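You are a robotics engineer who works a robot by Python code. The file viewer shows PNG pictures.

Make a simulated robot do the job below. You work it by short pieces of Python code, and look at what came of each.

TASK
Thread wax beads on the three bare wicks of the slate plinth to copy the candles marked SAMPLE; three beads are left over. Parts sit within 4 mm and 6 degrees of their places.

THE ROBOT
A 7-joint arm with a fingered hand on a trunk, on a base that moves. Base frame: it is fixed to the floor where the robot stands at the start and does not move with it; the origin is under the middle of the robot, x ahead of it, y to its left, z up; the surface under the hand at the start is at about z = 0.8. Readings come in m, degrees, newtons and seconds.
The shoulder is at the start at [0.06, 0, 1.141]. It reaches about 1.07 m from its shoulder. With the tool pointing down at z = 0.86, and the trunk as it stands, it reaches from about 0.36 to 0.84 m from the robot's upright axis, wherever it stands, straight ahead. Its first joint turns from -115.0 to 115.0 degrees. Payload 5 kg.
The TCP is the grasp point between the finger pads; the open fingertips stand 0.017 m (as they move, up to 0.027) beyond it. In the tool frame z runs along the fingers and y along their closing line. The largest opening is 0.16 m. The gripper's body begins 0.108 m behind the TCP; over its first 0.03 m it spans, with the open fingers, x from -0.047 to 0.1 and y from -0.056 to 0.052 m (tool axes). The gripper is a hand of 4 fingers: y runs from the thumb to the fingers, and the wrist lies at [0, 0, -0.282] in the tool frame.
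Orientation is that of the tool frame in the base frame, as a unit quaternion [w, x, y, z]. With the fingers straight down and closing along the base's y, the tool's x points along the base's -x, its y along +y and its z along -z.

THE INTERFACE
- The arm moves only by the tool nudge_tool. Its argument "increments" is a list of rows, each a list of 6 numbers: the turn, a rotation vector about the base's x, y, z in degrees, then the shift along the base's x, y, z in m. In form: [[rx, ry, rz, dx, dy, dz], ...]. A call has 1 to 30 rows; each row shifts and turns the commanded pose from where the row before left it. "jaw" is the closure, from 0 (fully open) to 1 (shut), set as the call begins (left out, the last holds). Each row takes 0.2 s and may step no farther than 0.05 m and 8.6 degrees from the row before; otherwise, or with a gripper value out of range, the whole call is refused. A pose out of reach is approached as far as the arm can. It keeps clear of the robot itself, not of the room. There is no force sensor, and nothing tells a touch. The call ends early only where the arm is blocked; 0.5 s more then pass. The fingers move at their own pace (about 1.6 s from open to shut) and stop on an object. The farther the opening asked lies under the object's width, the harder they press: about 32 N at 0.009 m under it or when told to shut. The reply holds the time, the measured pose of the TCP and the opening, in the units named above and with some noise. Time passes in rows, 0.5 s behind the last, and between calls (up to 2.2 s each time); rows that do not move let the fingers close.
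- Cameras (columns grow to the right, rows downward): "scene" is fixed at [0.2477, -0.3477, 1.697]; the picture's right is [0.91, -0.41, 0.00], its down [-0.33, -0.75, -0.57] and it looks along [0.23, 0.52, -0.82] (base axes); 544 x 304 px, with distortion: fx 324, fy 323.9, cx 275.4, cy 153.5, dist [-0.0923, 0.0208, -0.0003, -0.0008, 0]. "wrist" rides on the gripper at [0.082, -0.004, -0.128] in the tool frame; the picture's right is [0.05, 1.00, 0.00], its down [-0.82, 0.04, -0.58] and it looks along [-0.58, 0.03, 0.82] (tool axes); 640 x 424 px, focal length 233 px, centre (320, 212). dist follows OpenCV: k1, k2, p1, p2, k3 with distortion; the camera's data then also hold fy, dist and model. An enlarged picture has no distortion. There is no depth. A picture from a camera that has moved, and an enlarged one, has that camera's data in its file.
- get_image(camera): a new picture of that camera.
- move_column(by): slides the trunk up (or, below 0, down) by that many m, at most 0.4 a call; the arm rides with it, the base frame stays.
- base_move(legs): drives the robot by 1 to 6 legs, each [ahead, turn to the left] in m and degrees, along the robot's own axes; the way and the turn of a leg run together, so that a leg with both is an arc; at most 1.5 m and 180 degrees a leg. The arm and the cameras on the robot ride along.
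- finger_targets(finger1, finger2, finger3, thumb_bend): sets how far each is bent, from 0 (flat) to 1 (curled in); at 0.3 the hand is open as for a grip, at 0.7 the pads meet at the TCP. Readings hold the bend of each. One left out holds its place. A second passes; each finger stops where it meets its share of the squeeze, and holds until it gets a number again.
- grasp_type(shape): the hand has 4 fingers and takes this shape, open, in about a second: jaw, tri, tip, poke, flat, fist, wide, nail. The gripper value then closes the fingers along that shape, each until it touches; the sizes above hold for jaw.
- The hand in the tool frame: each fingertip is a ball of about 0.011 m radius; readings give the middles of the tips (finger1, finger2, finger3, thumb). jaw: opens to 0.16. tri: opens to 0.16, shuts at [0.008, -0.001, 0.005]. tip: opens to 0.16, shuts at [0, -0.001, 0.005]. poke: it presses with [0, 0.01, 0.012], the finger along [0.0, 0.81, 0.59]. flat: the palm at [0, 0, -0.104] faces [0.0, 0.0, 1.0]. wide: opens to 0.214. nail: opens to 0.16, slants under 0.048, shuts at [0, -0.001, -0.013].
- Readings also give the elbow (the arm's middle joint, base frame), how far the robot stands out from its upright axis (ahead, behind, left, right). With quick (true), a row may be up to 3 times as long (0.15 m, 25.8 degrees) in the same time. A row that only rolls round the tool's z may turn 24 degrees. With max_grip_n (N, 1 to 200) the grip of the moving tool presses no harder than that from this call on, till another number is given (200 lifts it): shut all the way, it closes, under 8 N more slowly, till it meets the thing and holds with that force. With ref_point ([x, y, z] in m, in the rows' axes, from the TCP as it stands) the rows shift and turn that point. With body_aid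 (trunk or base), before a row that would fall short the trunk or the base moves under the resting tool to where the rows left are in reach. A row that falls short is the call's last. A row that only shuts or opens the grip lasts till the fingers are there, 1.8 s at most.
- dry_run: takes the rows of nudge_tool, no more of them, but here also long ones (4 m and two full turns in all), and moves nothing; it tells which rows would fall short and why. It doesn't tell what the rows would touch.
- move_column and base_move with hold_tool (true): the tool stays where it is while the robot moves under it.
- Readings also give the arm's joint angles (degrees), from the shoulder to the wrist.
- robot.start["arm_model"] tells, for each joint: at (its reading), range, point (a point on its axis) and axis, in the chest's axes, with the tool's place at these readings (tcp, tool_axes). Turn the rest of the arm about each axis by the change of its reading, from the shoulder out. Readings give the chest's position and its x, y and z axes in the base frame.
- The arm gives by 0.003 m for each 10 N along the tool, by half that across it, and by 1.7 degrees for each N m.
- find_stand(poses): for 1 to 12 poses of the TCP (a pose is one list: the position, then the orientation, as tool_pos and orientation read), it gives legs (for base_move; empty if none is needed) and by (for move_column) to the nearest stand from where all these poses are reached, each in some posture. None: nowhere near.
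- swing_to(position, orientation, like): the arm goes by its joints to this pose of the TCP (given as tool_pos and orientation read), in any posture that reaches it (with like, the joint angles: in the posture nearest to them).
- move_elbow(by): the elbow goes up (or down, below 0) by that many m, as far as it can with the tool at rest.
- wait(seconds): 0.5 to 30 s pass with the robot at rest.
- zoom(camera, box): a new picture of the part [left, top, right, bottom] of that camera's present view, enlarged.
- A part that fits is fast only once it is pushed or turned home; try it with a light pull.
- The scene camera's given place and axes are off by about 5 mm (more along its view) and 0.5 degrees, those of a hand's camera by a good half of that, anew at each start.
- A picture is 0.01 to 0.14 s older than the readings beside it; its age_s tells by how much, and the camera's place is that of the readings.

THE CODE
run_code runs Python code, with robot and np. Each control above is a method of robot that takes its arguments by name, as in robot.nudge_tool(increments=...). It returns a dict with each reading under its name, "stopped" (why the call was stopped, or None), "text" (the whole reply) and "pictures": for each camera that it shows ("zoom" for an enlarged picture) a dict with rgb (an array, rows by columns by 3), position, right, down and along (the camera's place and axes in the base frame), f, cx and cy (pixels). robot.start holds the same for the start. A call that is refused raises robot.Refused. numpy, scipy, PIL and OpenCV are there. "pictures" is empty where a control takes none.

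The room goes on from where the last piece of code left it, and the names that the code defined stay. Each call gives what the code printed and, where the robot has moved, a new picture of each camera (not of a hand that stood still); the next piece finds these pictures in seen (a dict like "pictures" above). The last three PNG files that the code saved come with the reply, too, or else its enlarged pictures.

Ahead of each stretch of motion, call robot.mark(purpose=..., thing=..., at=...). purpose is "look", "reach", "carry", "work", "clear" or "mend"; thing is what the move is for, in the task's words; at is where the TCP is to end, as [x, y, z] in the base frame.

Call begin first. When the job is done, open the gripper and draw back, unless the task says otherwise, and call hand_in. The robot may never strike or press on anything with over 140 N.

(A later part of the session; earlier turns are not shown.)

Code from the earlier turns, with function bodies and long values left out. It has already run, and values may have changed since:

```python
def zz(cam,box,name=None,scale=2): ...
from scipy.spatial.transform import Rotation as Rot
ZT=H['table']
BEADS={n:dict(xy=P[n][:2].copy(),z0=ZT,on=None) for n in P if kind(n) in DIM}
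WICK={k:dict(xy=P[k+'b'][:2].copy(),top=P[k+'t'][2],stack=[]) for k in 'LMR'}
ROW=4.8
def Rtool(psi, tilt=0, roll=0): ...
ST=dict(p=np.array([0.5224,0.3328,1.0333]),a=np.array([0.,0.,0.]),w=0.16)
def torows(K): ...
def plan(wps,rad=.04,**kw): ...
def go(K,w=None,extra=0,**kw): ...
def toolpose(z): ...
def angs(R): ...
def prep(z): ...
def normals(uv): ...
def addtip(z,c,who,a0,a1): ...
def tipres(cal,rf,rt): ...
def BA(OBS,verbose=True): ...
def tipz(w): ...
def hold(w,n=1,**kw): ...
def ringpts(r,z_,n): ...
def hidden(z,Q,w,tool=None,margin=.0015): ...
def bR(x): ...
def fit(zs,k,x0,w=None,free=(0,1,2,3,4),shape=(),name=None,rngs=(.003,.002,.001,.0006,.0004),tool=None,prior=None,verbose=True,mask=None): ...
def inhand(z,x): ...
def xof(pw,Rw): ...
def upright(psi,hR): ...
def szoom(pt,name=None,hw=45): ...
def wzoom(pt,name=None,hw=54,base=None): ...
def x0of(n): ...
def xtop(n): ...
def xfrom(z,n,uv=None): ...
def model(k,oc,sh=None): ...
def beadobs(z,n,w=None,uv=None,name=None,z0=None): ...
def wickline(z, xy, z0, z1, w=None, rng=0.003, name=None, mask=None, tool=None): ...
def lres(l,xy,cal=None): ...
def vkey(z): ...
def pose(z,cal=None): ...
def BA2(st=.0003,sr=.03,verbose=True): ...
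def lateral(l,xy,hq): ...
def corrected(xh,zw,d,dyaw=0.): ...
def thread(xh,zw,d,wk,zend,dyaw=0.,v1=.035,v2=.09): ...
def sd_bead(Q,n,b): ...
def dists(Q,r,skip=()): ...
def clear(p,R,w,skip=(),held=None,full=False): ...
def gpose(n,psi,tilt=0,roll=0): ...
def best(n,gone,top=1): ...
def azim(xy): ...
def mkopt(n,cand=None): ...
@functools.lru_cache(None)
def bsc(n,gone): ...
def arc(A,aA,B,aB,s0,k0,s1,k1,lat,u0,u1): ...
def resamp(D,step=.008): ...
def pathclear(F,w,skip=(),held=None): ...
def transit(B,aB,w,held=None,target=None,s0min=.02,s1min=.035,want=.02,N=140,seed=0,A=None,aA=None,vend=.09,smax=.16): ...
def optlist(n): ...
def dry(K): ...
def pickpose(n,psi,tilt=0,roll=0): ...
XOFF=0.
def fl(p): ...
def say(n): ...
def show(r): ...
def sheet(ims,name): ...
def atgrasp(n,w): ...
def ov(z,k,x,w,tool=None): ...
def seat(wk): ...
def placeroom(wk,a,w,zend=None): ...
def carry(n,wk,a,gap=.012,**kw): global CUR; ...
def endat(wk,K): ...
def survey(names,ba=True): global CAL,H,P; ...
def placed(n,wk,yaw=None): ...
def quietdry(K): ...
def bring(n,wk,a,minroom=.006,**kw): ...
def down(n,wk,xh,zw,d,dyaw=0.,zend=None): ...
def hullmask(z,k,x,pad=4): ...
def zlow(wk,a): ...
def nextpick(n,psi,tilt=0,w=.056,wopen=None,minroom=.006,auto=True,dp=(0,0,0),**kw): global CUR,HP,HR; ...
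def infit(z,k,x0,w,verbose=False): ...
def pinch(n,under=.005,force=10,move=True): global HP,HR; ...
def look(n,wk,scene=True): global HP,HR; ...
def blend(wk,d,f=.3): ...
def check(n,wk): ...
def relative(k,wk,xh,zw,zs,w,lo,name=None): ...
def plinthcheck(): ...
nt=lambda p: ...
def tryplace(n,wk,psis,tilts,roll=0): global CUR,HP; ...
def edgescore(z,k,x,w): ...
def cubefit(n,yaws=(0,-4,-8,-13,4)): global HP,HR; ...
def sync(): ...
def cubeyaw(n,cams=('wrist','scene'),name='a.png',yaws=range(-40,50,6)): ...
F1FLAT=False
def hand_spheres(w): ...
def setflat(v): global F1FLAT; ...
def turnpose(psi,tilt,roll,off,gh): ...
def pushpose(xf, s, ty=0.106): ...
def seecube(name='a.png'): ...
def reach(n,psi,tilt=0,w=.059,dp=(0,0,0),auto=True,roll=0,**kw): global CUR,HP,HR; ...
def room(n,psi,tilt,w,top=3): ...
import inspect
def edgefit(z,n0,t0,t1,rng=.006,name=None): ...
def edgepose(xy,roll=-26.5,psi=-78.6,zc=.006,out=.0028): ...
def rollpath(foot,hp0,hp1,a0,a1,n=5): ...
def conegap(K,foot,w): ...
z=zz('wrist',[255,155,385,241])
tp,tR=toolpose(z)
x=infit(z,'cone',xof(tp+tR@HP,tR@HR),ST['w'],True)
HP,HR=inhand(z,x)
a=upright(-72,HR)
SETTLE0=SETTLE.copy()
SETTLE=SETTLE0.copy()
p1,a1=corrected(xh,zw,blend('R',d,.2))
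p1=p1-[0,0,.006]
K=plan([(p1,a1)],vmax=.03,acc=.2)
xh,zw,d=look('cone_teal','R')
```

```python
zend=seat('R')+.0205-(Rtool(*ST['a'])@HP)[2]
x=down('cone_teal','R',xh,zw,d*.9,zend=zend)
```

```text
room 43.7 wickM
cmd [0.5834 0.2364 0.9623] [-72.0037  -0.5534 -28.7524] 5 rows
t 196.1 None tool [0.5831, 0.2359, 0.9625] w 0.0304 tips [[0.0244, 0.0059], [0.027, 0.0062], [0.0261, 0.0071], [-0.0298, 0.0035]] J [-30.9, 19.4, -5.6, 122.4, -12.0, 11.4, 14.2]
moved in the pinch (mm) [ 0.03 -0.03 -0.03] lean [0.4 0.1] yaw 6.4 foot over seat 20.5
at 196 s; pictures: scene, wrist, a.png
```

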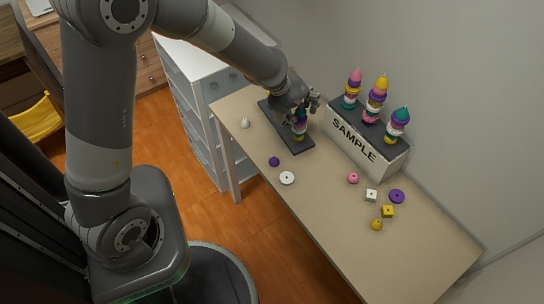

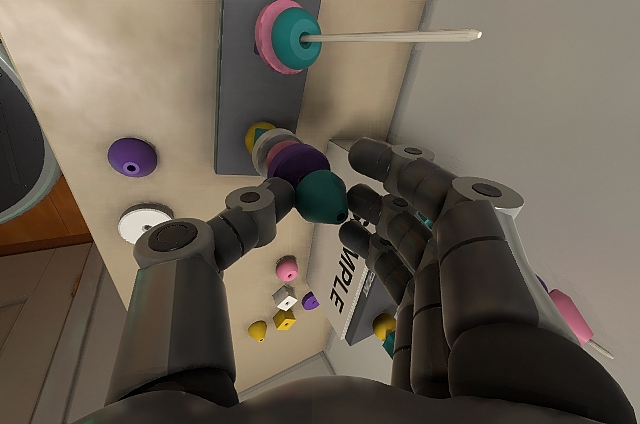

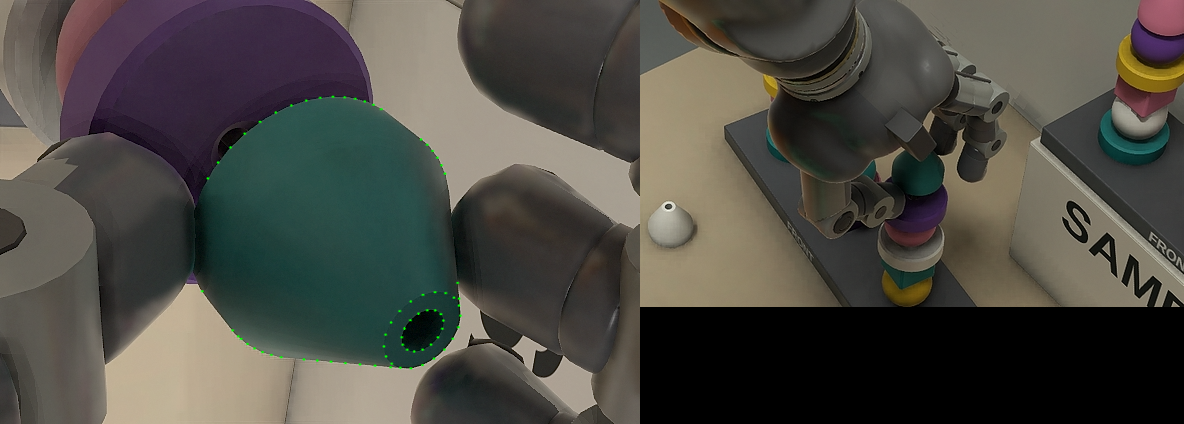

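```python
placed('cone_teal','R')
for psi in(-72,-78,-85,-95): print(psi,room('disc_white1',psi,0,.059))
nextpick('disc_white1',-80,w=.059,minroom=.003,auto=False)
```

```text
-72 [(19.3, 'plinth'), (23.5, 'cone_purple'), (43.5, 'disc_purple1')]
-78 [(21.8, 'plinth'), (28.7, 'cone_purple'), (47.1, 'disc_purple1')]
-85 [(27.8, 'plinth'), (34.8, 'cone_purple'), (53.6, 'disc_purple1')]
-95 [(36.2, 'plinth'), (43.3, 'cone_purple'), (58.8, 'disc_purple1')]
path [ 0.03   0.055  0.03   0.098 -0.01   0.075  0.937] 10 rows, top 1.002 least room 5.8 mm to disc_purple1 at [  0.583   0.236   0.962 -72.004  -0.553 -28.752]
room apart from the bead let go 5.8 disc_purple1
t 197.4 None tool [0.583, 0.236, 0.9625] w 0.0576 tips [[0.0402, 0.0054], [0.0403, 0.0066], [0.0402, 0.0061], [-0.0428, 0.0047]] J [-31.0, 19.4, -5.6, 122.5, -12.0, 11.4, 14.3]
cmd [0.4915 0.1169 0.8198] [-80.   0.   0.] 10 rows
t 199.8 None tool [0.4926, 0.1192, 0.8187] w 0.0578 tips [[0.0402, 0.0054], [0.0403, 0.0066], [0.0402, 0.0061], [-0.0428, 0.0047]] J [-16.8, 33.7, -1.5, 121.5, -5.7, 29.0, -3.2]
bead in the open hand (mm) [-0.98 -1.38 16.94] foot at (command frame) [0.4903 0.1157 0.8029] map [0.491  0.1168] yaw 0.0
NOT PINCHED [-0.001  -0.0014  0.005 ]
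at 200 s; pictures: scene, wrist, a.png
```

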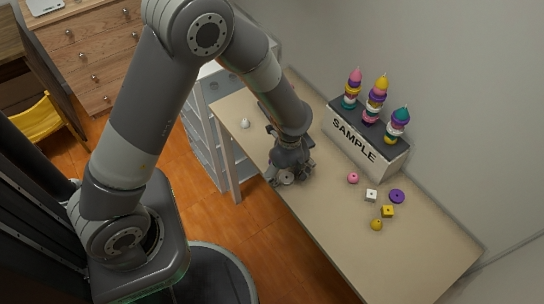

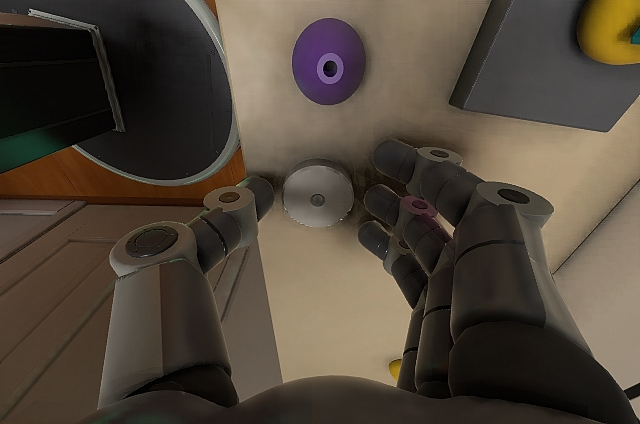

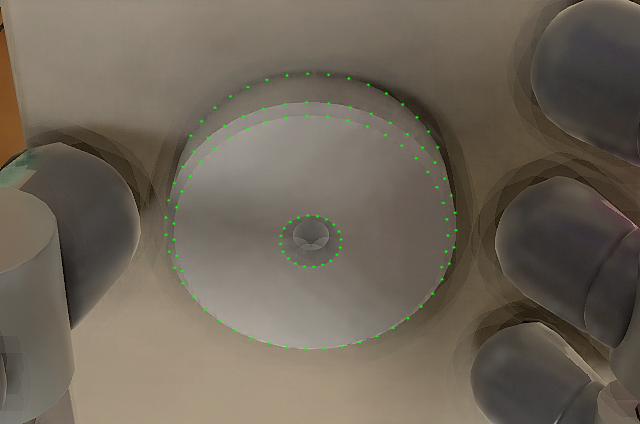

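```python
im=pinch('disc_white1')
sheet([im,szoom(np.r_[WICK['R']['xy'],.92],hw=50)['rgb']],'a.png')
print(tryplace('disc_white1','M',(-55,-62,-70,-80),(0,)))
```

```text
t 201.1 None tool [0.4924, 0.1195, 0.8186] w 0.0423 tips [[0.0288, 0.0049], [0.0354, 0.0062], [0.0291, 0.0046], [-0.0314, 0.003]] J [-16.7, 33.7, -1.5, 121.5, -5.6, 29.0, -3.2]
held at (mm) [-1.37  2.97 16.31] lean about tool x,y [ 1.67 -0.06] yaw 0.0
disc_white1 at M tilt 0 [(-55, 15, 'disc_yellow'), (-62, 20, 'disc_yellow'), (-70, 26, 'disc_yellow'), (-80, 35, 'disc_yellow')]
None
at 201 s; pictures: scene, wrist, a.png
```

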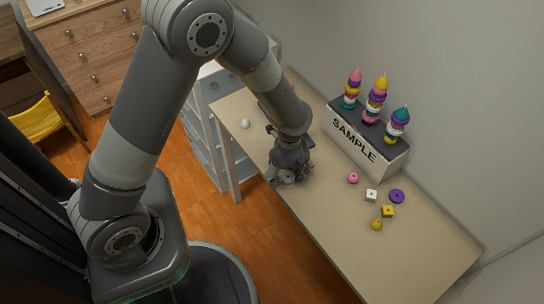

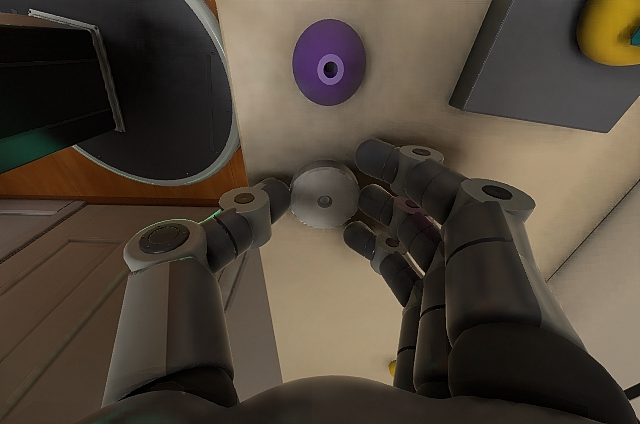

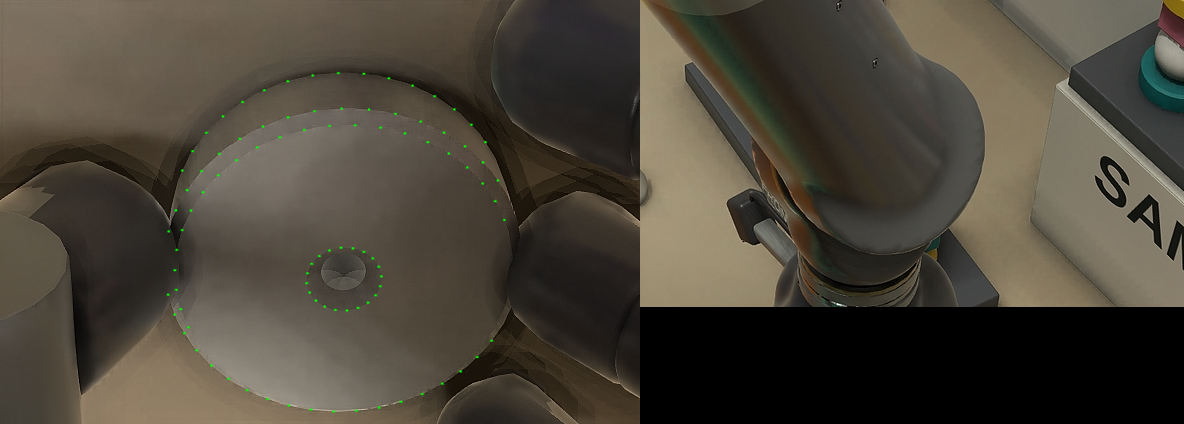

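```python
xh,zw,d=bring('disc_white1','M',[-68,0,0])
```

```text
room at the wick (22, 'disc_yellow')
path [0.03  0.082 0.004 0.068 0.013 0.031 0.692] 12 rows, top 1.061 least room 13.0 mm to wickM at [  0.578   0.326   1.044 -68.      0.      0.   ]
cmd [0.5781 0.3257 1.0439] [-68.   0.   0.] 12 rows
t 204.0 None tool [0.5776, 0.3261, 1.0422] w 0.0433 tips [[0.0321, 0.0053], [0.0346, 0.0063], [0.032, 0.0059], [-0.0338, 0.0036]] J [-29.8, 31.8, 3.4, 82.3, -23.9, 78.0, -10.7]
disc foot [0.5805 0.3261 1.0254] tilt rx,ry [ 0.95 -0.15] yaw 12.4 med px 0.14 n 178 []
 reading-cmd [ 0.8  1.1 -0.9] in hand [-1.23  1.31 17.58] foot over tip 11.7
 wrist: wick-bead 1.39 mm along [0.8971 0.4418] (map 0.45) n 40 len 74 dia 3.5
 scene: wick-bead -0.70 mm along [-0.8938  0.4484] (map -0.41) n 32 dia 3.5 bead shift [-0.9 -1.4]
 => [1.16 0.74] map: [0.48 0.04] lines 2
 wick in the command frame - map [-0.1  -0.37]
at 204 s; pictures: scene, wrist, a.png
```

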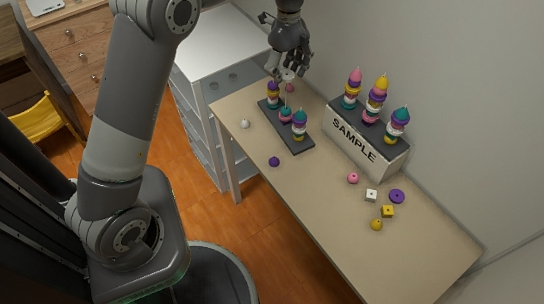

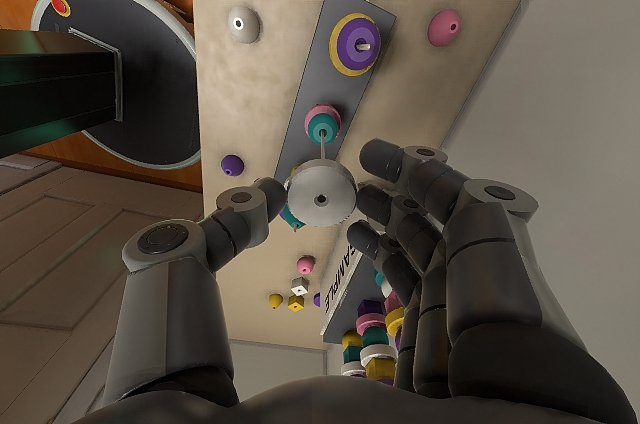

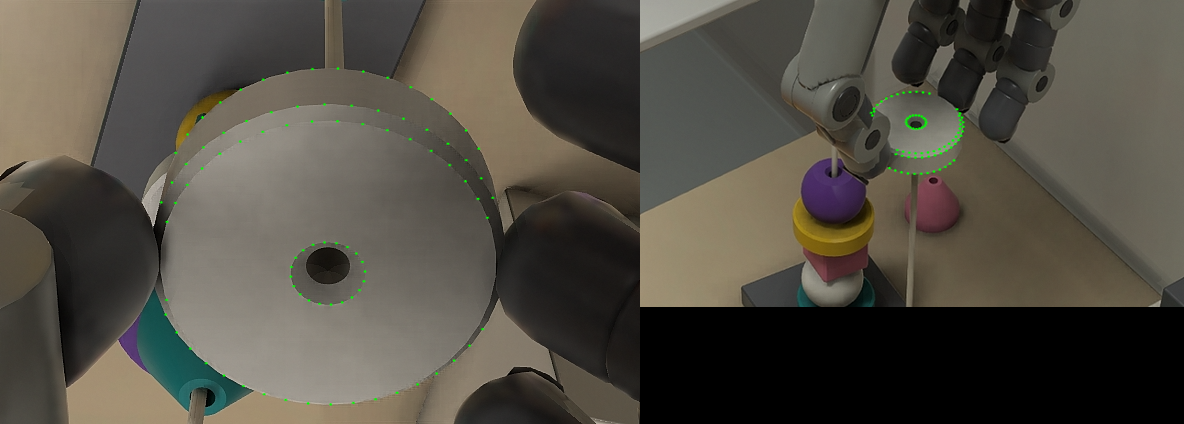

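```python
x=down('disc_white1','M',xh,zw,blend('M',d,.3))
```

```text
room 21.4 disc_yellow
cmd [0.5791 0.3265 0.9196] [-67.9965   0.825    0.4907] 11 rows
t 206.6 None tool [0.5788, 0.3272, 0.918] w 0.0433 tips [[0.0321, 0.0053], [0.0346, 0.0063], [0.032, 0.0059], [-0.0338, 0.0036]] J [-31.2, 40.5, 1.9, 87.3, -19.0, 61.9, -4.8]
moved in the pinch (mm) [ 0.07 -0.01  0.08] lean [ 0.5 -0. ] yaw 12.4 foot over seat 15.2
at 207 s; pictures: scene, wrist, a.png
```

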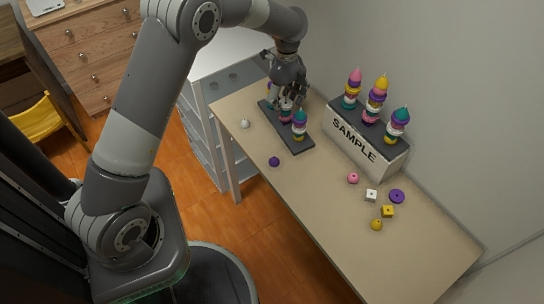

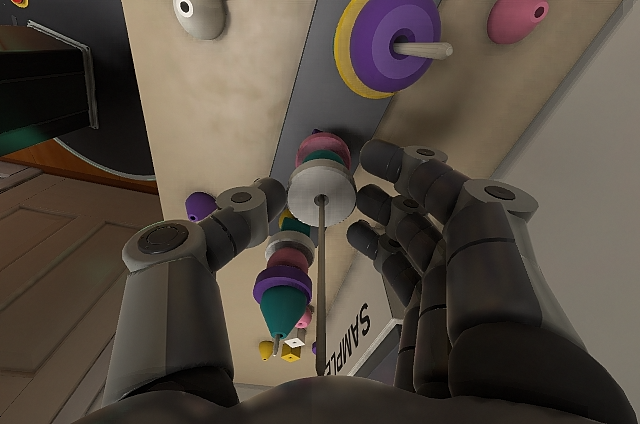

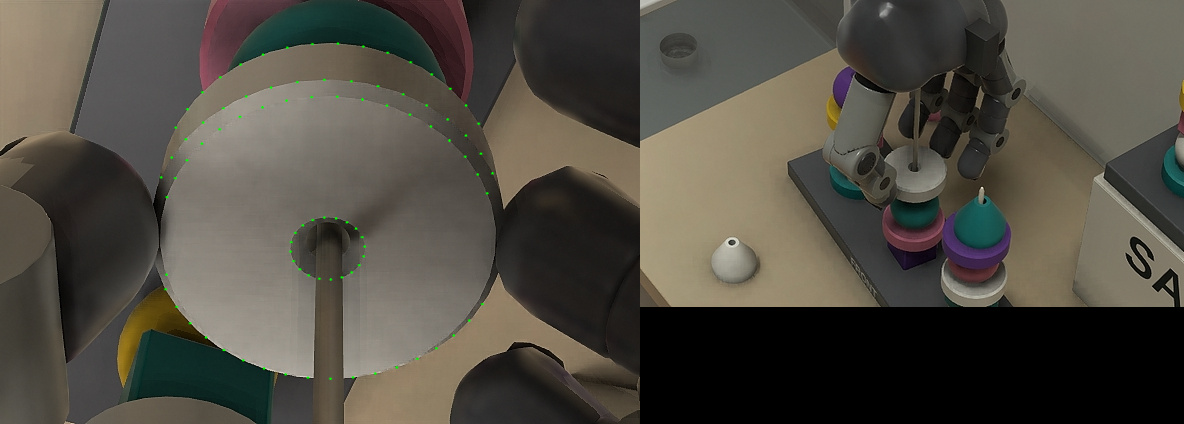

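```python
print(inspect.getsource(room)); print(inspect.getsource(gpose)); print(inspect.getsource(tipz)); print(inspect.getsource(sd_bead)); print(XOFF,F1FLAT)
n='cube_yellow'; b=BEADS[n]
def cpose(psi,tilt,roll,dx,dy,hz):
    R=Rtool(psi,tilt,roll); R0=Rtool(psi); return np.r_[b['xy'],ZT+hz]+R0[:,0]*dx+R0[:,1]*dy-R@[0,-.001,.005]
def tablegap(p,R,w):
    S=hand_spheres(w); return ((p+S[:,:3]@R.T)[:,2]-S[:,3]).min()-ZT
res=[]
for tilt in(0,-6,-9,-12,-15,-18):
  for roll in (0,-5,-10):
    for dx in(0,-.002,-.004,-.006):
      for w in(.042,.046):
        R=Rtool(-115.4,tilt,roll); hz=.013
        p=cpose(-115.4,tilt,roll,dx,0,hz); g=tablegap(p,R,w); hz+=max(0,.0025-g)
        for h in sorted({round(hz,4),max(round(hz,4),.019)}):
            p=cpose(-115.4,tilt,roll,dx,0,h); cs=[clear(p,R,ww,skip=(n,),full=True) for ww in(w,.027)]
            D={k:min(c[k] for c in cs) for k in cs[0]}; o=sorted([(round(v*1e3,1),k) for k,v in D.items()])[:2]
            res.append((o[0][0],tilt,roll,dx,w,h,o))
for r_ in sorted(res,reverse=True)[:200]:
    if r_[5]<=.0215 and r_[4]==.042: print(r_)
```

```text
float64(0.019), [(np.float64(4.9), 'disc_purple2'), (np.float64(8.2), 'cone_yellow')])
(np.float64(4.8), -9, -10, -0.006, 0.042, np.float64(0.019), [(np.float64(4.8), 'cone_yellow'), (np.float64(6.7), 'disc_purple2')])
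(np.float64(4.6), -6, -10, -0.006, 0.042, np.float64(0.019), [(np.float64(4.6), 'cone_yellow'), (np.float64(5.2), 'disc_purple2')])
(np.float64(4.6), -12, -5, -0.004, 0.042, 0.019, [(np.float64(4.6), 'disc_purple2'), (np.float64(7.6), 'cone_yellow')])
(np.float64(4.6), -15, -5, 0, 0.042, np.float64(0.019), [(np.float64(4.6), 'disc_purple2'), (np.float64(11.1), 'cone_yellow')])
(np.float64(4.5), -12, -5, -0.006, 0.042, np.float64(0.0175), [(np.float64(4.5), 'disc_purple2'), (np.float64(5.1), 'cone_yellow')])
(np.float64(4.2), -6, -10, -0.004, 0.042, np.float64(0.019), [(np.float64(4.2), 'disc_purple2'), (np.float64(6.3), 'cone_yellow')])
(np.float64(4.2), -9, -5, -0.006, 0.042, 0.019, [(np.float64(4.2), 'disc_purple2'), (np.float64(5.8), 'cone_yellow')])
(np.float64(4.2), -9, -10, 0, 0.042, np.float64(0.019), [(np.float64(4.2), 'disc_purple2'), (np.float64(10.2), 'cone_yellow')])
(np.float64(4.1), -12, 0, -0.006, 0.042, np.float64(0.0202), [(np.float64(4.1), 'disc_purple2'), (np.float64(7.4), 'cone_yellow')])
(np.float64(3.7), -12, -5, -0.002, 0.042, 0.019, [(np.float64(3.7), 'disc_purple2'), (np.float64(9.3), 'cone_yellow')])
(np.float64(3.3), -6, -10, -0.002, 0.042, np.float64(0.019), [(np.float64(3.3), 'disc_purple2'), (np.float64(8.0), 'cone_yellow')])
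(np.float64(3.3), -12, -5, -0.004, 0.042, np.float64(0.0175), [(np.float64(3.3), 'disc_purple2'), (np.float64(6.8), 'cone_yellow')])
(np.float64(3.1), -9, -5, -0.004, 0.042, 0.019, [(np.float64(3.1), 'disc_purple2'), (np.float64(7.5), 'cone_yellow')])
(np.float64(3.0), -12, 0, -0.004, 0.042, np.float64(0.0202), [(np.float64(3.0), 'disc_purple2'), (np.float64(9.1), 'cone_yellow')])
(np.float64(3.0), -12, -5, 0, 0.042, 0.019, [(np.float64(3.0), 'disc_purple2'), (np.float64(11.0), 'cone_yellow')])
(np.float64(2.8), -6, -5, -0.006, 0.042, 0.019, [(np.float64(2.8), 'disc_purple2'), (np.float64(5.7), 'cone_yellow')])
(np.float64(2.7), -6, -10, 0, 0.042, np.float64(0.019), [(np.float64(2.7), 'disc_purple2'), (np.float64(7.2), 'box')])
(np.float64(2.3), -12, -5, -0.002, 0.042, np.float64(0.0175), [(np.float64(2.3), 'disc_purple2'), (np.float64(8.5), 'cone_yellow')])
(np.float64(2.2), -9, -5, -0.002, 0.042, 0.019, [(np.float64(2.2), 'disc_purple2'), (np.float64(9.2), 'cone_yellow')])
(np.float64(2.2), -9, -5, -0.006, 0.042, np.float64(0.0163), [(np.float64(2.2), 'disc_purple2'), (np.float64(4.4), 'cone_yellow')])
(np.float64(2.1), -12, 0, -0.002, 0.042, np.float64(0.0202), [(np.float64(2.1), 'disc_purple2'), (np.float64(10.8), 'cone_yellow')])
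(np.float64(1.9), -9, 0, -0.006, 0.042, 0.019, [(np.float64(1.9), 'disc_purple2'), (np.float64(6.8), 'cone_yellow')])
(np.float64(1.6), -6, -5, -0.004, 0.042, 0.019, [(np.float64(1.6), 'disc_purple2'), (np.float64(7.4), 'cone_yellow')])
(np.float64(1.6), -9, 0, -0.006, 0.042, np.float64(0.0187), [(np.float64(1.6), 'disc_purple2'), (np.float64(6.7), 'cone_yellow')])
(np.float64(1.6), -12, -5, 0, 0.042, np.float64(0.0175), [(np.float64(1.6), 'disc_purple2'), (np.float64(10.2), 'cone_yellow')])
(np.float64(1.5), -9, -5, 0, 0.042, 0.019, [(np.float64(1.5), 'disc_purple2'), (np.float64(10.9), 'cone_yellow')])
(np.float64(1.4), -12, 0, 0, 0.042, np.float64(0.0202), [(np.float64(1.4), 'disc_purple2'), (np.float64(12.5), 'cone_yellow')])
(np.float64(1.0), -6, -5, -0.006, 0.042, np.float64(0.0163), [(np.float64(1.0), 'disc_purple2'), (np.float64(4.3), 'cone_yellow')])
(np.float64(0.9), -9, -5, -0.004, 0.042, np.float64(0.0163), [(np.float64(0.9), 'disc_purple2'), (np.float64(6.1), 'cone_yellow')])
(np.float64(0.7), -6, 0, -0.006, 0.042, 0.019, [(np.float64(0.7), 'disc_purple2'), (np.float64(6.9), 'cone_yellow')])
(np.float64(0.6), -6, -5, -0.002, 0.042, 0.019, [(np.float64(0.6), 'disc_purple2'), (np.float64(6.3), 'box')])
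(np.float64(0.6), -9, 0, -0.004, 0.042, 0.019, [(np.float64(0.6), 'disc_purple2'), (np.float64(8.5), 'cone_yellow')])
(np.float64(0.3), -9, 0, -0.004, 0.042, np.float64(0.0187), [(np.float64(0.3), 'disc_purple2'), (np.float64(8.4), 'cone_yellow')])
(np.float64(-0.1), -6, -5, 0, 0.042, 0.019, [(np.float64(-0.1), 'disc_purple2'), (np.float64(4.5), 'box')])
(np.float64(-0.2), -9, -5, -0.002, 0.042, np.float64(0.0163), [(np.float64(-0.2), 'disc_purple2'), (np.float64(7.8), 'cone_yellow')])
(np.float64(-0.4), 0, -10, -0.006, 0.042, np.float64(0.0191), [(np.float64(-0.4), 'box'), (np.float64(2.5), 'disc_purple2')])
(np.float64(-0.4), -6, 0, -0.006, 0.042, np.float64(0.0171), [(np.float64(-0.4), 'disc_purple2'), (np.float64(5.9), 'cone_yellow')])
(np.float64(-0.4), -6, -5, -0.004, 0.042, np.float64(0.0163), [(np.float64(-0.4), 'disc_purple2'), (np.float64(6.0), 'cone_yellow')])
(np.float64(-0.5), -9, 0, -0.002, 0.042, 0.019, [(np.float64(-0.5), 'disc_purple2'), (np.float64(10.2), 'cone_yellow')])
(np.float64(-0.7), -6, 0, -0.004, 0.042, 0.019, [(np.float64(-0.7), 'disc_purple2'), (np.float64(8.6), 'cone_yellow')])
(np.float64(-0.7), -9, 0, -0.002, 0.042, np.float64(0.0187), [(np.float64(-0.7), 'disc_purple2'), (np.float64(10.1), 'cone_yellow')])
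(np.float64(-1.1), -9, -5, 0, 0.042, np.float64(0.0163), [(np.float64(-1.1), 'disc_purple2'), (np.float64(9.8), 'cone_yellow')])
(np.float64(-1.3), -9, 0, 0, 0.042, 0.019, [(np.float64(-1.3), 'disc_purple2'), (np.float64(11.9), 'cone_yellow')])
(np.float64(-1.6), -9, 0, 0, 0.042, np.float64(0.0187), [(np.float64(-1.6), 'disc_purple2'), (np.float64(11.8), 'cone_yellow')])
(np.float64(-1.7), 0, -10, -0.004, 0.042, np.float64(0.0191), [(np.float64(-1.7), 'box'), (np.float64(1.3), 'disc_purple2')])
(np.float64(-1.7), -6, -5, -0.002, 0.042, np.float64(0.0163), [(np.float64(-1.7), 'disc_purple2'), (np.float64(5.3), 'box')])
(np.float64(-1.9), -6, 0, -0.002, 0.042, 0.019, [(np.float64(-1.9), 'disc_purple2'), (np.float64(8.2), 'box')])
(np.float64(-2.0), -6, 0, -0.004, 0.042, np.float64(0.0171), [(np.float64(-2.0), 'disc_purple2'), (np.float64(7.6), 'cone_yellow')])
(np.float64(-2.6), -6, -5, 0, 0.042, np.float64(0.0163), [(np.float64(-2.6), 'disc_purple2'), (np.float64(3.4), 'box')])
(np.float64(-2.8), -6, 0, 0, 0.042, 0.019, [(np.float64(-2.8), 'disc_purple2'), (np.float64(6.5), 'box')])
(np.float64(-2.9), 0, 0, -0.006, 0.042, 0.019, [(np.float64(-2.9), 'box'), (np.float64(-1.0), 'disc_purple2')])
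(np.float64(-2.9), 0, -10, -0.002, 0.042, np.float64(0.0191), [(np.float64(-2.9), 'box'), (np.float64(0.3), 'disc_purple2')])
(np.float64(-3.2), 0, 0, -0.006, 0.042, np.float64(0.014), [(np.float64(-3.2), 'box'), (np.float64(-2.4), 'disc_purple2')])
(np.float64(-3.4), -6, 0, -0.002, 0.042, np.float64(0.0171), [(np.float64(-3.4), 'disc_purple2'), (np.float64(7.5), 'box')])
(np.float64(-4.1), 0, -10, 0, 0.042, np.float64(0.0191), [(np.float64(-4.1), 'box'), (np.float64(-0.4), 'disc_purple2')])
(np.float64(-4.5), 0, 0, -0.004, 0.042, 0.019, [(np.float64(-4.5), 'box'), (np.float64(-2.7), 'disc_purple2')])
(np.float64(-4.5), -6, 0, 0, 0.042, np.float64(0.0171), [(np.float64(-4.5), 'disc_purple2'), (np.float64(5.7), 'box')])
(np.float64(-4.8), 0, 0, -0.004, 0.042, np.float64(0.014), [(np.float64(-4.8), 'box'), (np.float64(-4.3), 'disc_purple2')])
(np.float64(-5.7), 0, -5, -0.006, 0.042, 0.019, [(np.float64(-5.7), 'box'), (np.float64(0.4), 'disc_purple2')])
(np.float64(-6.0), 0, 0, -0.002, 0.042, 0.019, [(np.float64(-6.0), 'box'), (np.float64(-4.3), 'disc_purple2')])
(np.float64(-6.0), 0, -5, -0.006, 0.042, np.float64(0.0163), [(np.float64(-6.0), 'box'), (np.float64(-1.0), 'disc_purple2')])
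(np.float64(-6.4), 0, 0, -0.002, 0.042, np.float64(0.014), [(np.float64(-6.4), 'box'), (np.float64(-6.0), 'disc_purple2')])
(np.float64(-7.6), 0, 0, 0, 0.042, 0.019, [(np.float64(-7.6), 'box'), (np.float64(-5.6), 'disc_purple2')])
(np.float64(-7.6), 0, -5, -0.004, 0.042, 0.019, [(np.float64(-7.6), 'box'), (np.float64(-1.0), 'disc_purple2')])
at 207 s; pictures: none, as the robot has not moved
```

```python
for tilt,roll,dx,h in[(-15,-3,-.003,.0195),(-15,-4,-.003,.019),(-16,-3,-.003,.0198),(-17,-3,-.002,.0203),(-14,-4,-.004,.019)]:
    R=Rtool(-115.4,tilt,roll); p=cpose(-115.4,tilt,roll,dx,0,h); cs=[clear(p,R,ww,skip=(n,),full=True) for ww in(.043,.027)]
    D={k:min(c[k] for c in cs) for k in cs[0]}; print(tilt,roll,dx,h,sorted([(float(round(v*1e3,1)),k) for k,v in D.items()])[:3],'table %.1f'%(tablegap(p,R,.043)*1e3),'pads z',[round((p+R@c)[2]-ZT,4) for c in([0,.025,.006],[0,-.027,.004])],'closing line yaw',np.degrees(np.arctan2(-R[0,1],R[1,1])).round(1))
```

```text
-15 -3 -0.003 0.0195 [(5.0, 'disc_purple2'), (9.0, 'cone_yellow'), (25.4, 'cube_white')] table 1.9 pads z [np.float64(0.0198), np.float64(0.0192)] closing line yaw -116.2
-15 -4 -0.003 0.019 [(5.1, 'disc_purple2'), (8.6, 'cone_yellow'), (25.3, 'cube_white')] table 2.0 pads z [np.float64(0.0198), np.float64(0.0182)] closing line yaw -116.4
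-16 -3 -0.003 0.0198 [(5.8, 'disc_purple2'), (9.2, 'cone_yellow'), (25.4, 'cube_white')] table 1.7 pads z [np.float64(0.0201), np.float64(0.0195)] closing line yaw -116.2
-17 -3 -0.002 0.0203 [(6.4, 'disc_purple2'), (10.3, 'cone_yellow'), (24.4, 'cube_white')] table 1.7 pads z [np.float64(0.0206), np.float64(0.02)] closing line yaw -116.3
-14 -4 -0.004 0.019 [(5.0, 'disc_purple2'), (7.7, 'cone_yellow'), (26.3, 'cube_white')] table 2.5 pads z [np.float64(0.0198), np.float64(0.0182)] closing line yaw -116.4
at 207 s; pictures: none, as the robot has not moved
```

```python
placed('disc_white1','M')
aY=np.array([-114.6,-15,-3.]); pY=cpose(*aY,-.003,0,.020); pB=pY+[0,0,.025]; w=.043
K=transit(pB,aY,w,target=None,s0min=.10,s1min=.02); F=resamp(K,.005); c,ks=pathclear(F,w,('disc_white1',)); print('room',c.min(),ks[c.argmin()],pathclear(F,w,())[0].min(),len(K)); print(K.round(3))
print(robot.dry_run(increments=torows(np.r_[K,[np.r_[pY,aY]]]))['text'])
```

```text
path [ 0.103  0.074  0.02   0.144 -0.027  0.066  0.935] 18 rows, top 1.050 least room 3.3 mm to disc_white1 at [  0.579   0.327   0.92  -67.996   0.825   0.491]
room 0.008996720217487646 wickM 0.0033310305669457425 19
[[   0.579    0.327    0.92   -67.996    0.825    0.491]
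 [   0.579    0.327    0.929  -67.996    0.825    0.491]
 [   0.579    0.327    0.956  -67.996    0.825    0.491]
 [   0.579    0.327    0.999  -67.996    0.825    0.491]
 [   0.58     0.314    1.04   -67.996    0.825    0.491]
 [   0.584    0.27     1.05   -69.852    0.195    0.352]
 [   0.59     0.225    1.05   -73.453   -1.028    0.082]
 [   0.599    0.181    1.045  -77.925   -2.547   -0.253]
 [   0.61     0.137    1.038  -83.021   -4.277   -0.635]
 [   0.622    0.095    1.028  -88.491   -6.134   -1.044]
 [   0.636    0.053    1.016  -94.086   -8.034   -1.463]
 [   0.651    0.013    1.     -99.557   -9.892   -1.873]
 [   0.667   -0.025    0.982 -104.654  -11.623   -2.255]
 [   0.684   -0.061    0.959 -109.129  -13.142   -2.59 ]
 [   0.7     -0.092    0.931 -112.713  -14.359   -2.859]
 [   0.711   -0.111    0.9   -114.6    -15.      -3.   ]
 [   0.715   -0.116    0.874 -114.6    -15.      -3.   ]
 [   0.715   -0.116    0.857 -114.6    -15.      -3.   ]
 [   0.715   -0.116    0.851 -114.6    -15.      -3.   ]]
every row is in reach
fingertips at the last pose, as now bent (base frame): [[0.756, -0.101, 0.829], [0.746, -0.129, 0.821], [0.732, -0.154, 0.813], [0.684, -0.1, 0.82]]
at 207 s; pictures: scene, wrist
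```

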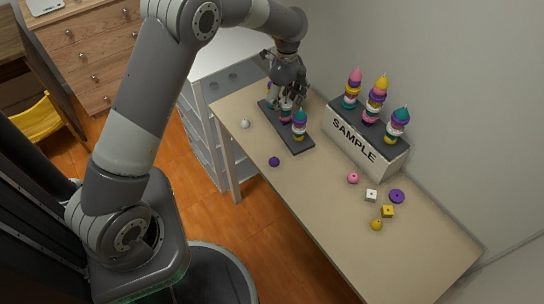

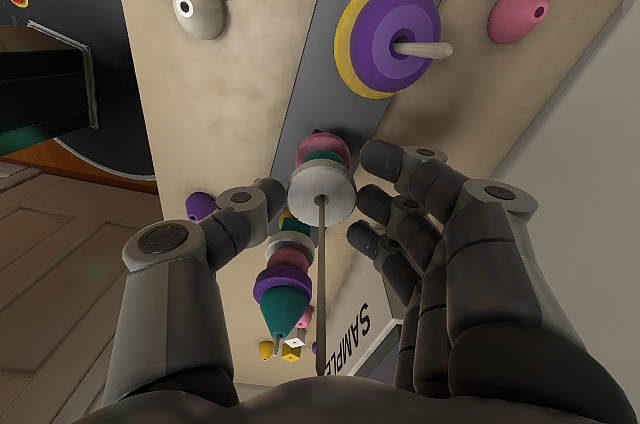

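```python
robot.mark(purpose='clear',thing=say('disc_white1'),at=fl(ST['p'])); hold(.059)
robot.mark(purpose='reach',thing=say(n),at=fl(pY)); go(K,w=w); CUR=n
z=zz('wrist',[240,90,420,210]); tp,tR=toolpose(z); off=tp-ST['p']; print('camera-cmd',off*1e3)
xc=x0of(n); xc,_=fit(z,'cube',xc,w=w,free=(0,1,5)); xd,_=fit(z,'disc',x0of('disc_purple2'),w=w,free=(0,1))
print(xc[:2]-BEADS[n]['xy'],xd[:2]-BEADS['disc_purple2']['xy'])
sheet([ov(z,'cube',xc,w),ov(z,'disc',xd,w)],'a.png')
```

```text
t 207.7 None tool [0.5789, 0.3272, 0.9185] w 0.0581 tips [[0.039, 0.0065], [0.0399, 0.0074], [0.039, 0.0068], [-0.0422, 0.0037]] J [-31.2, 40.5, 1.9, 87.3, -19.0, 61.9, -4.8]
cmd [ 0.7147 -0.1162  0.8512] [-114.6  -15.    -3. ] 18 rows
t 211.7 None tool [0.7139, -0.1159, 0.8512] w 0.0435 tips [[0.0318, 0.0061], [0.033, 0.0057], [0.0319, 0.0063], [-0.0344, 0.0034]] J [12.9, 49.9, -4.7, 83.3, 12.4, 51.9, -22.8]
camera-cmd [ 0.3926  1.5316 -2.5219]
cube foot [ 0.7154 -0.1107  0.8013] tilt rx,ry [0. 0.] yaw -25.3 med px 0.26 n 140 []
disc foot [ 0.7762 -0.0783  0.8013] tilt rx,ry [0. 0.] yaw 0.0 med px 0.09 n 136 []
[-0.0004  0.0013] [-0.0004  0.0014]
at 212 s; pictures: scene, wrist, a.png
```

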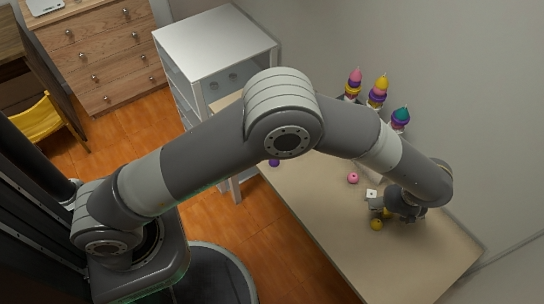

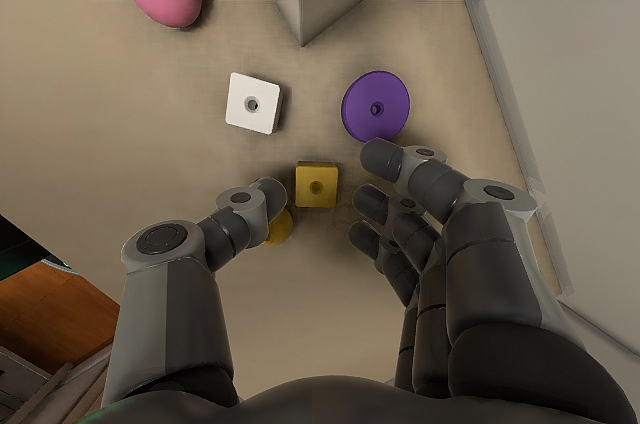

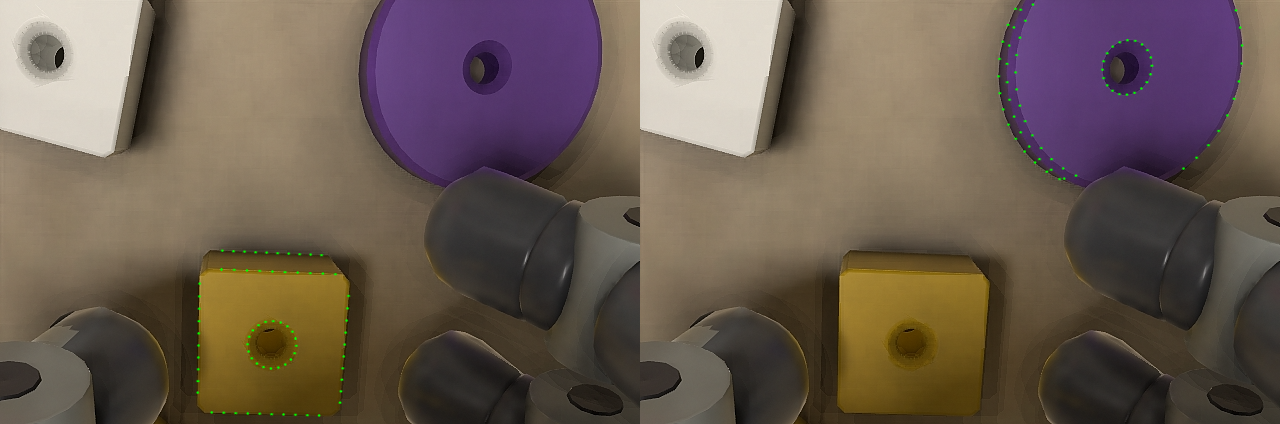

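```python
out=[]
for i in range(3):
    z=zz('wrist',[280,55,430,220]); tp,tR=toolpose(z)
    xc,_=fit(z,'cube',xc,w=w,free=(0,1,2,5),verbose=False); xd,_=fit(z,'disc',xd,w=w,free=(0,1,2),verbose=False)
    out.append(np.r_[tp-ST['p'],xc[:3]-tp+ST['p'],xd[:3]-tp+ST['p'],np.degrees(xc[5]),np.degrees(np.arctan2(-tR[0,1],tR[1,1]))]); print(out[-1].round(4))
```

```text
[   0.0004    0.0015   -0.0025    0.715    -0.1122    0.8041    0.7758   -0.0798    0.8039  -25.3989 -115.3236]
[   0.0004    0.0015   -0.0025    0.715    -0.1122    0.8041    0.7758   -0.0798    0.8039  -25.4056 -115.3236]
[   0.0004    0.0015   -0.0025    0.715    -0.1122    0.8041    0.7758   -0.0798    0.8039  -25.4054 -115.3236]
at 212 s; pictures: 467_zoom.png, 468_zoom.png, 469_zoom.png
```

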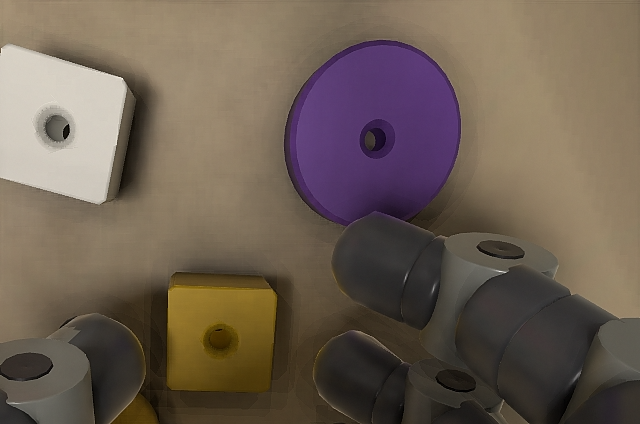

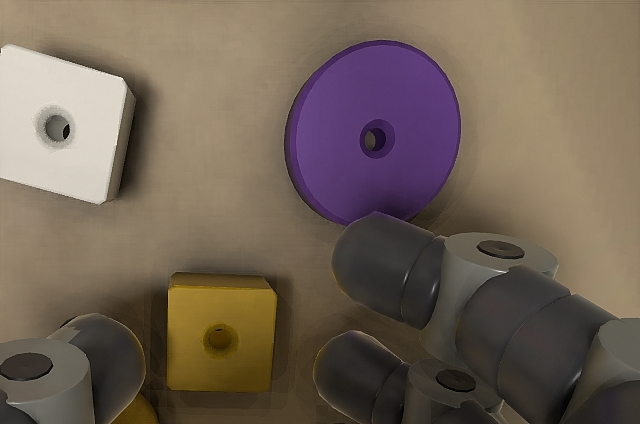

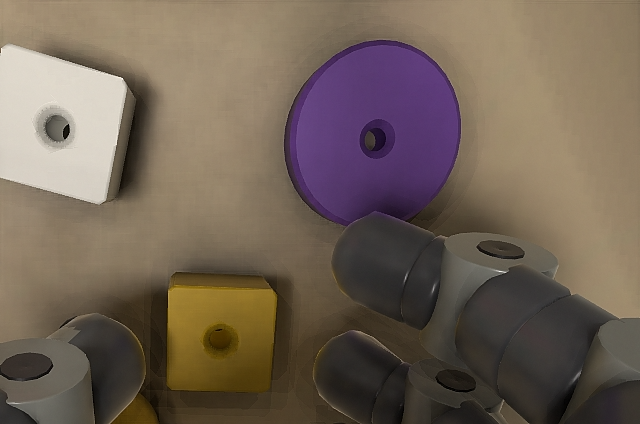

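```python
p1=pY+[-.0008,-.0002,.0021]; K=plan([(p1,aY)],vmax=.07,acc=.3); go(K)
z=zz('wrist',[240,130,400,236]); tp,tR=toolpose(z); xc,_=fit(z,'cube',xc,w=w,free=(0,1,2,5)); HP,HR=inhand(z,xc)
print('hand over foot',(tp-xc[:3])*1e3,'planned',(pY-x0of(n)[:3])*1e3,HP*1e3,'closing line',np.degrees(np.arctan2(-tR[0,1],tR[1,1])))
sheet([ov(z,'cube',xc,w),szoom(xc[:3],hw=30)['rgb']],'a.png')
```

```text
cmd [ 0.7139 -0.1164  0.8283] [-114.6  -15.    -3. ] 4 rows
t 212.8 None tool [0.7141, -0.1145, 0.826] w 0.0435 tips [[0.0318, 0.0061], [0.033, 0.0057], [0.0319, 0.0063], [-0.0344, 0.0034]] J [13.3, 52.1, -4.1, 83.0, 13.4, 49.7, -23.1]
cube foot [ 0.7138 -0.1114  0.8017] tilt rx,ry [0. 0.] yaw -25.4 med px 0.2 n 140 []
hand over foot [-0.3122 -3.9694 23.8696] planned [-1.1224 -4.2218 24.8736] [-2.5989 -2.6216 23.9162] closing line -115.27097148746505
at 213 s; pictures: scene, wrist, a.png
```

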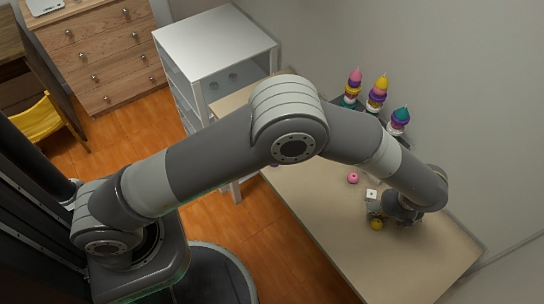

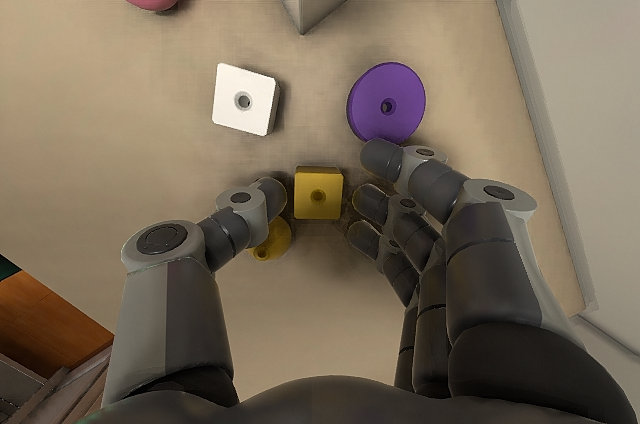

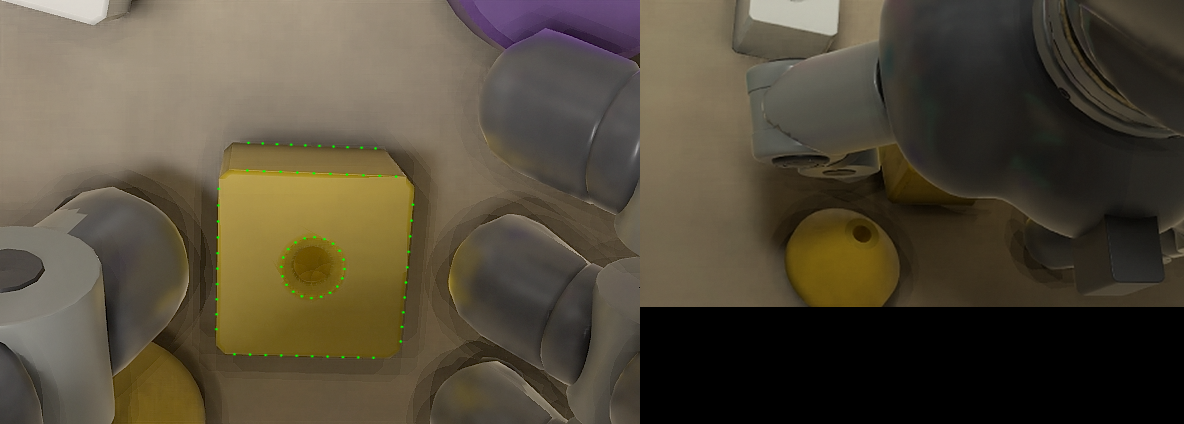

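```python
im=pinch(n); sheet([im],'a.png')
def squarepose(yaw,hR,near=-85):
    # hand angles that stand the held cube upright at this yaw
    best=None
    for q in range(4):
        R=Rot.from_euler('z',yaw+90*q,degrees=True).as_matrix()@hR.T; a=angs(R)
        if best is None or abs(a[0]-near)<abs(best[0]-near): best=a
    return best
aP=squarepose(ROW,HR); print(aP,placeroom('M',aP,.043),zlow('M',aP),seat('M')+.0023-(Rtool(*aP)@HP)[2])
R=Rtool(*aP); p=np.r_[WICK['M']['xy'],seat('M')+.001]-R@HP; print('wick tip in the tool when seated',R.T@(np.r_[WICK['M']['xy'],WICK['M']['top']]-p))
print(sorted([(round(v*1e3,1),k) for k,v in clear(p,R,.043,skip=(n,),full=True).items()])[:4])
```

```text
t 214.3 None tool [0.714, -0.1147, 0.8264] w 0.0261 tips [[0.019, 0.0052], [0.0242, 0.0079], [0.0201, 0.0052], [-0.0236, 0.0036]] J [13.3, 52.1, -4.1, 83.0, 13.4, 49.7, -23.1]
held at (mm) [-2.45 -0.29 23.28] lean about tool x,y [ 3.46 -0.55] yaw -23.9
[-84.7581 -15.536   -6.7902] (29, 'disc_purple1') 0.9260496744557344 0.9260496744557344
wick tip in the tool when seated [ 0.0278  0.0126 -0.0846]
[(np.float64(7.9), 'disc_white1'), (np.float64(17.2), 'wickM'), (np.float64(26.4), 'ball_teal'), (np.float64(28.8), 'disc_purple1')]
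at 214 s; pictures: scene, wrist, a.png
```

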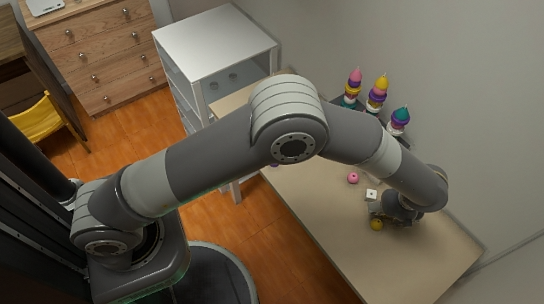

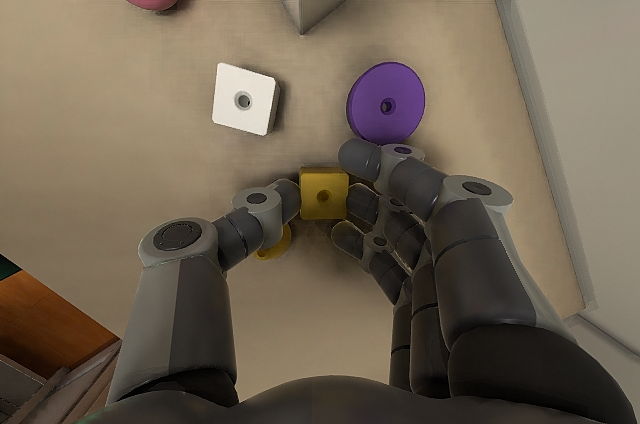

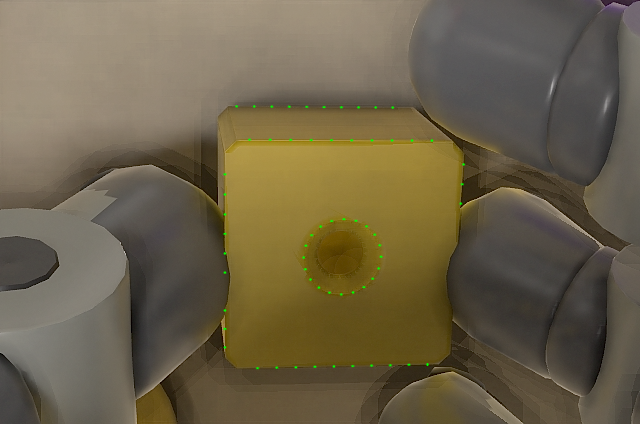

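```python
xh,zw,d=bring(n,'M',[-84.6,-15.2,-3.8],gap=.013)
```

```text
room at the wick (30, 'disc_purple1')
path [0.03  0.052 0.004 0.053 0.045 0.273 1.   ] 17 rows, top 1.064 least room 8.9 mm to disc_purple2 at [   0.714   -0.116    0.828 -114.6    -15.      -3.   ]
cmd [0.5805 0.3211 1.0517] [-84.6 -15.2  -3.8] 17 rows
t 218.2 None tool [0.5804, 0.3235, 1.0512] w 0.0245 tips [[0.0199, 0.0044], [0.0242, 0.0079], [0.0211, 0.006], [-0.0241, 0.0038]] J [-23.1, 25.3, 3.5, 93.1, -2.6, 62.4, -3.1]
cube foot [0.5819 0.3257 1.0271] tilt rx,ry [-1.4   1.06] yaw 5.2 med px 0.18 n 120 []
 reading-cmd [ 0.6  0.9 -0.3] in hand [-3.   -0.42 24.42] foot over tip 12.8
 wrist: wick-bead -1.56 mm along [0.9212 0.389 ] (map -0.66) n 40 len 25 dia 3.5
 scene lean [-1.6  1.5  5.3]
 scene: wick-bead 1.84 mm along [-0.8938  0.4484] (map 1.04) n 39 dia 3.7 bead shift [ 0.7 -0.8]
 => [-1.85  0.39] map: [-0.92  0.49] lines 2
 wick in the command frame - map [-1.52 -1.03]
at 218 s; pictures: scene, wrist, a.png
```

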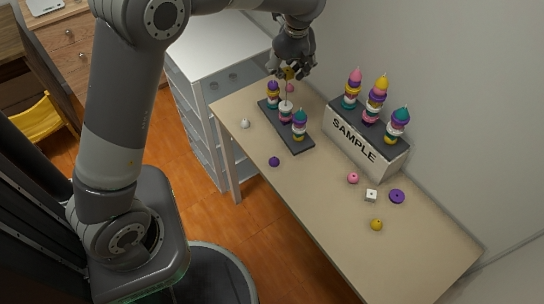

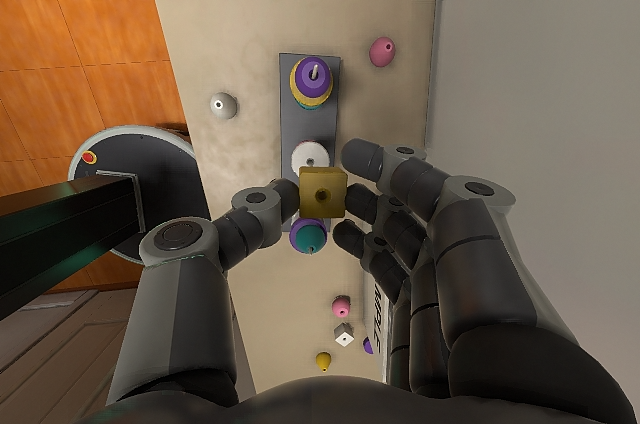

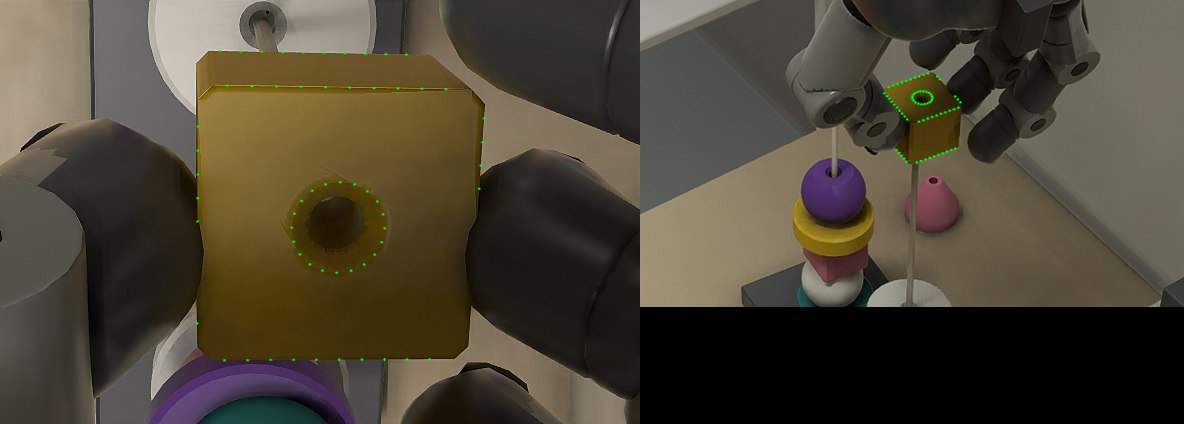

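```python
x=down(n,'M',xh,zw,blend('M',d,.3),dyaw=-.4)
```

```text
room 24.5 disc_purple1
cmd [0.5784 0.321  0.9273] [-84.6606 -16.492   -5.043 ] 11 rows
t 220.9 None tool [0.5779, 0.3207, 0.926] w 0.0251 tips [[0.0221, 0.0056], [0.0242, 0.0079], [0.0223, 0.0067], [-0.0248, 0.0038]] J [-21.3, 33.7, 5.7, 100.6, 6.3, 42.6, -3.2]
moved in the pinch (mm) [ 0.06 -0.45 -0.16] lean [-0.1 -0.3] yaw 5.0 foot over seat 2.4
at 221 s; pictures: scene, wrist, a.png
```

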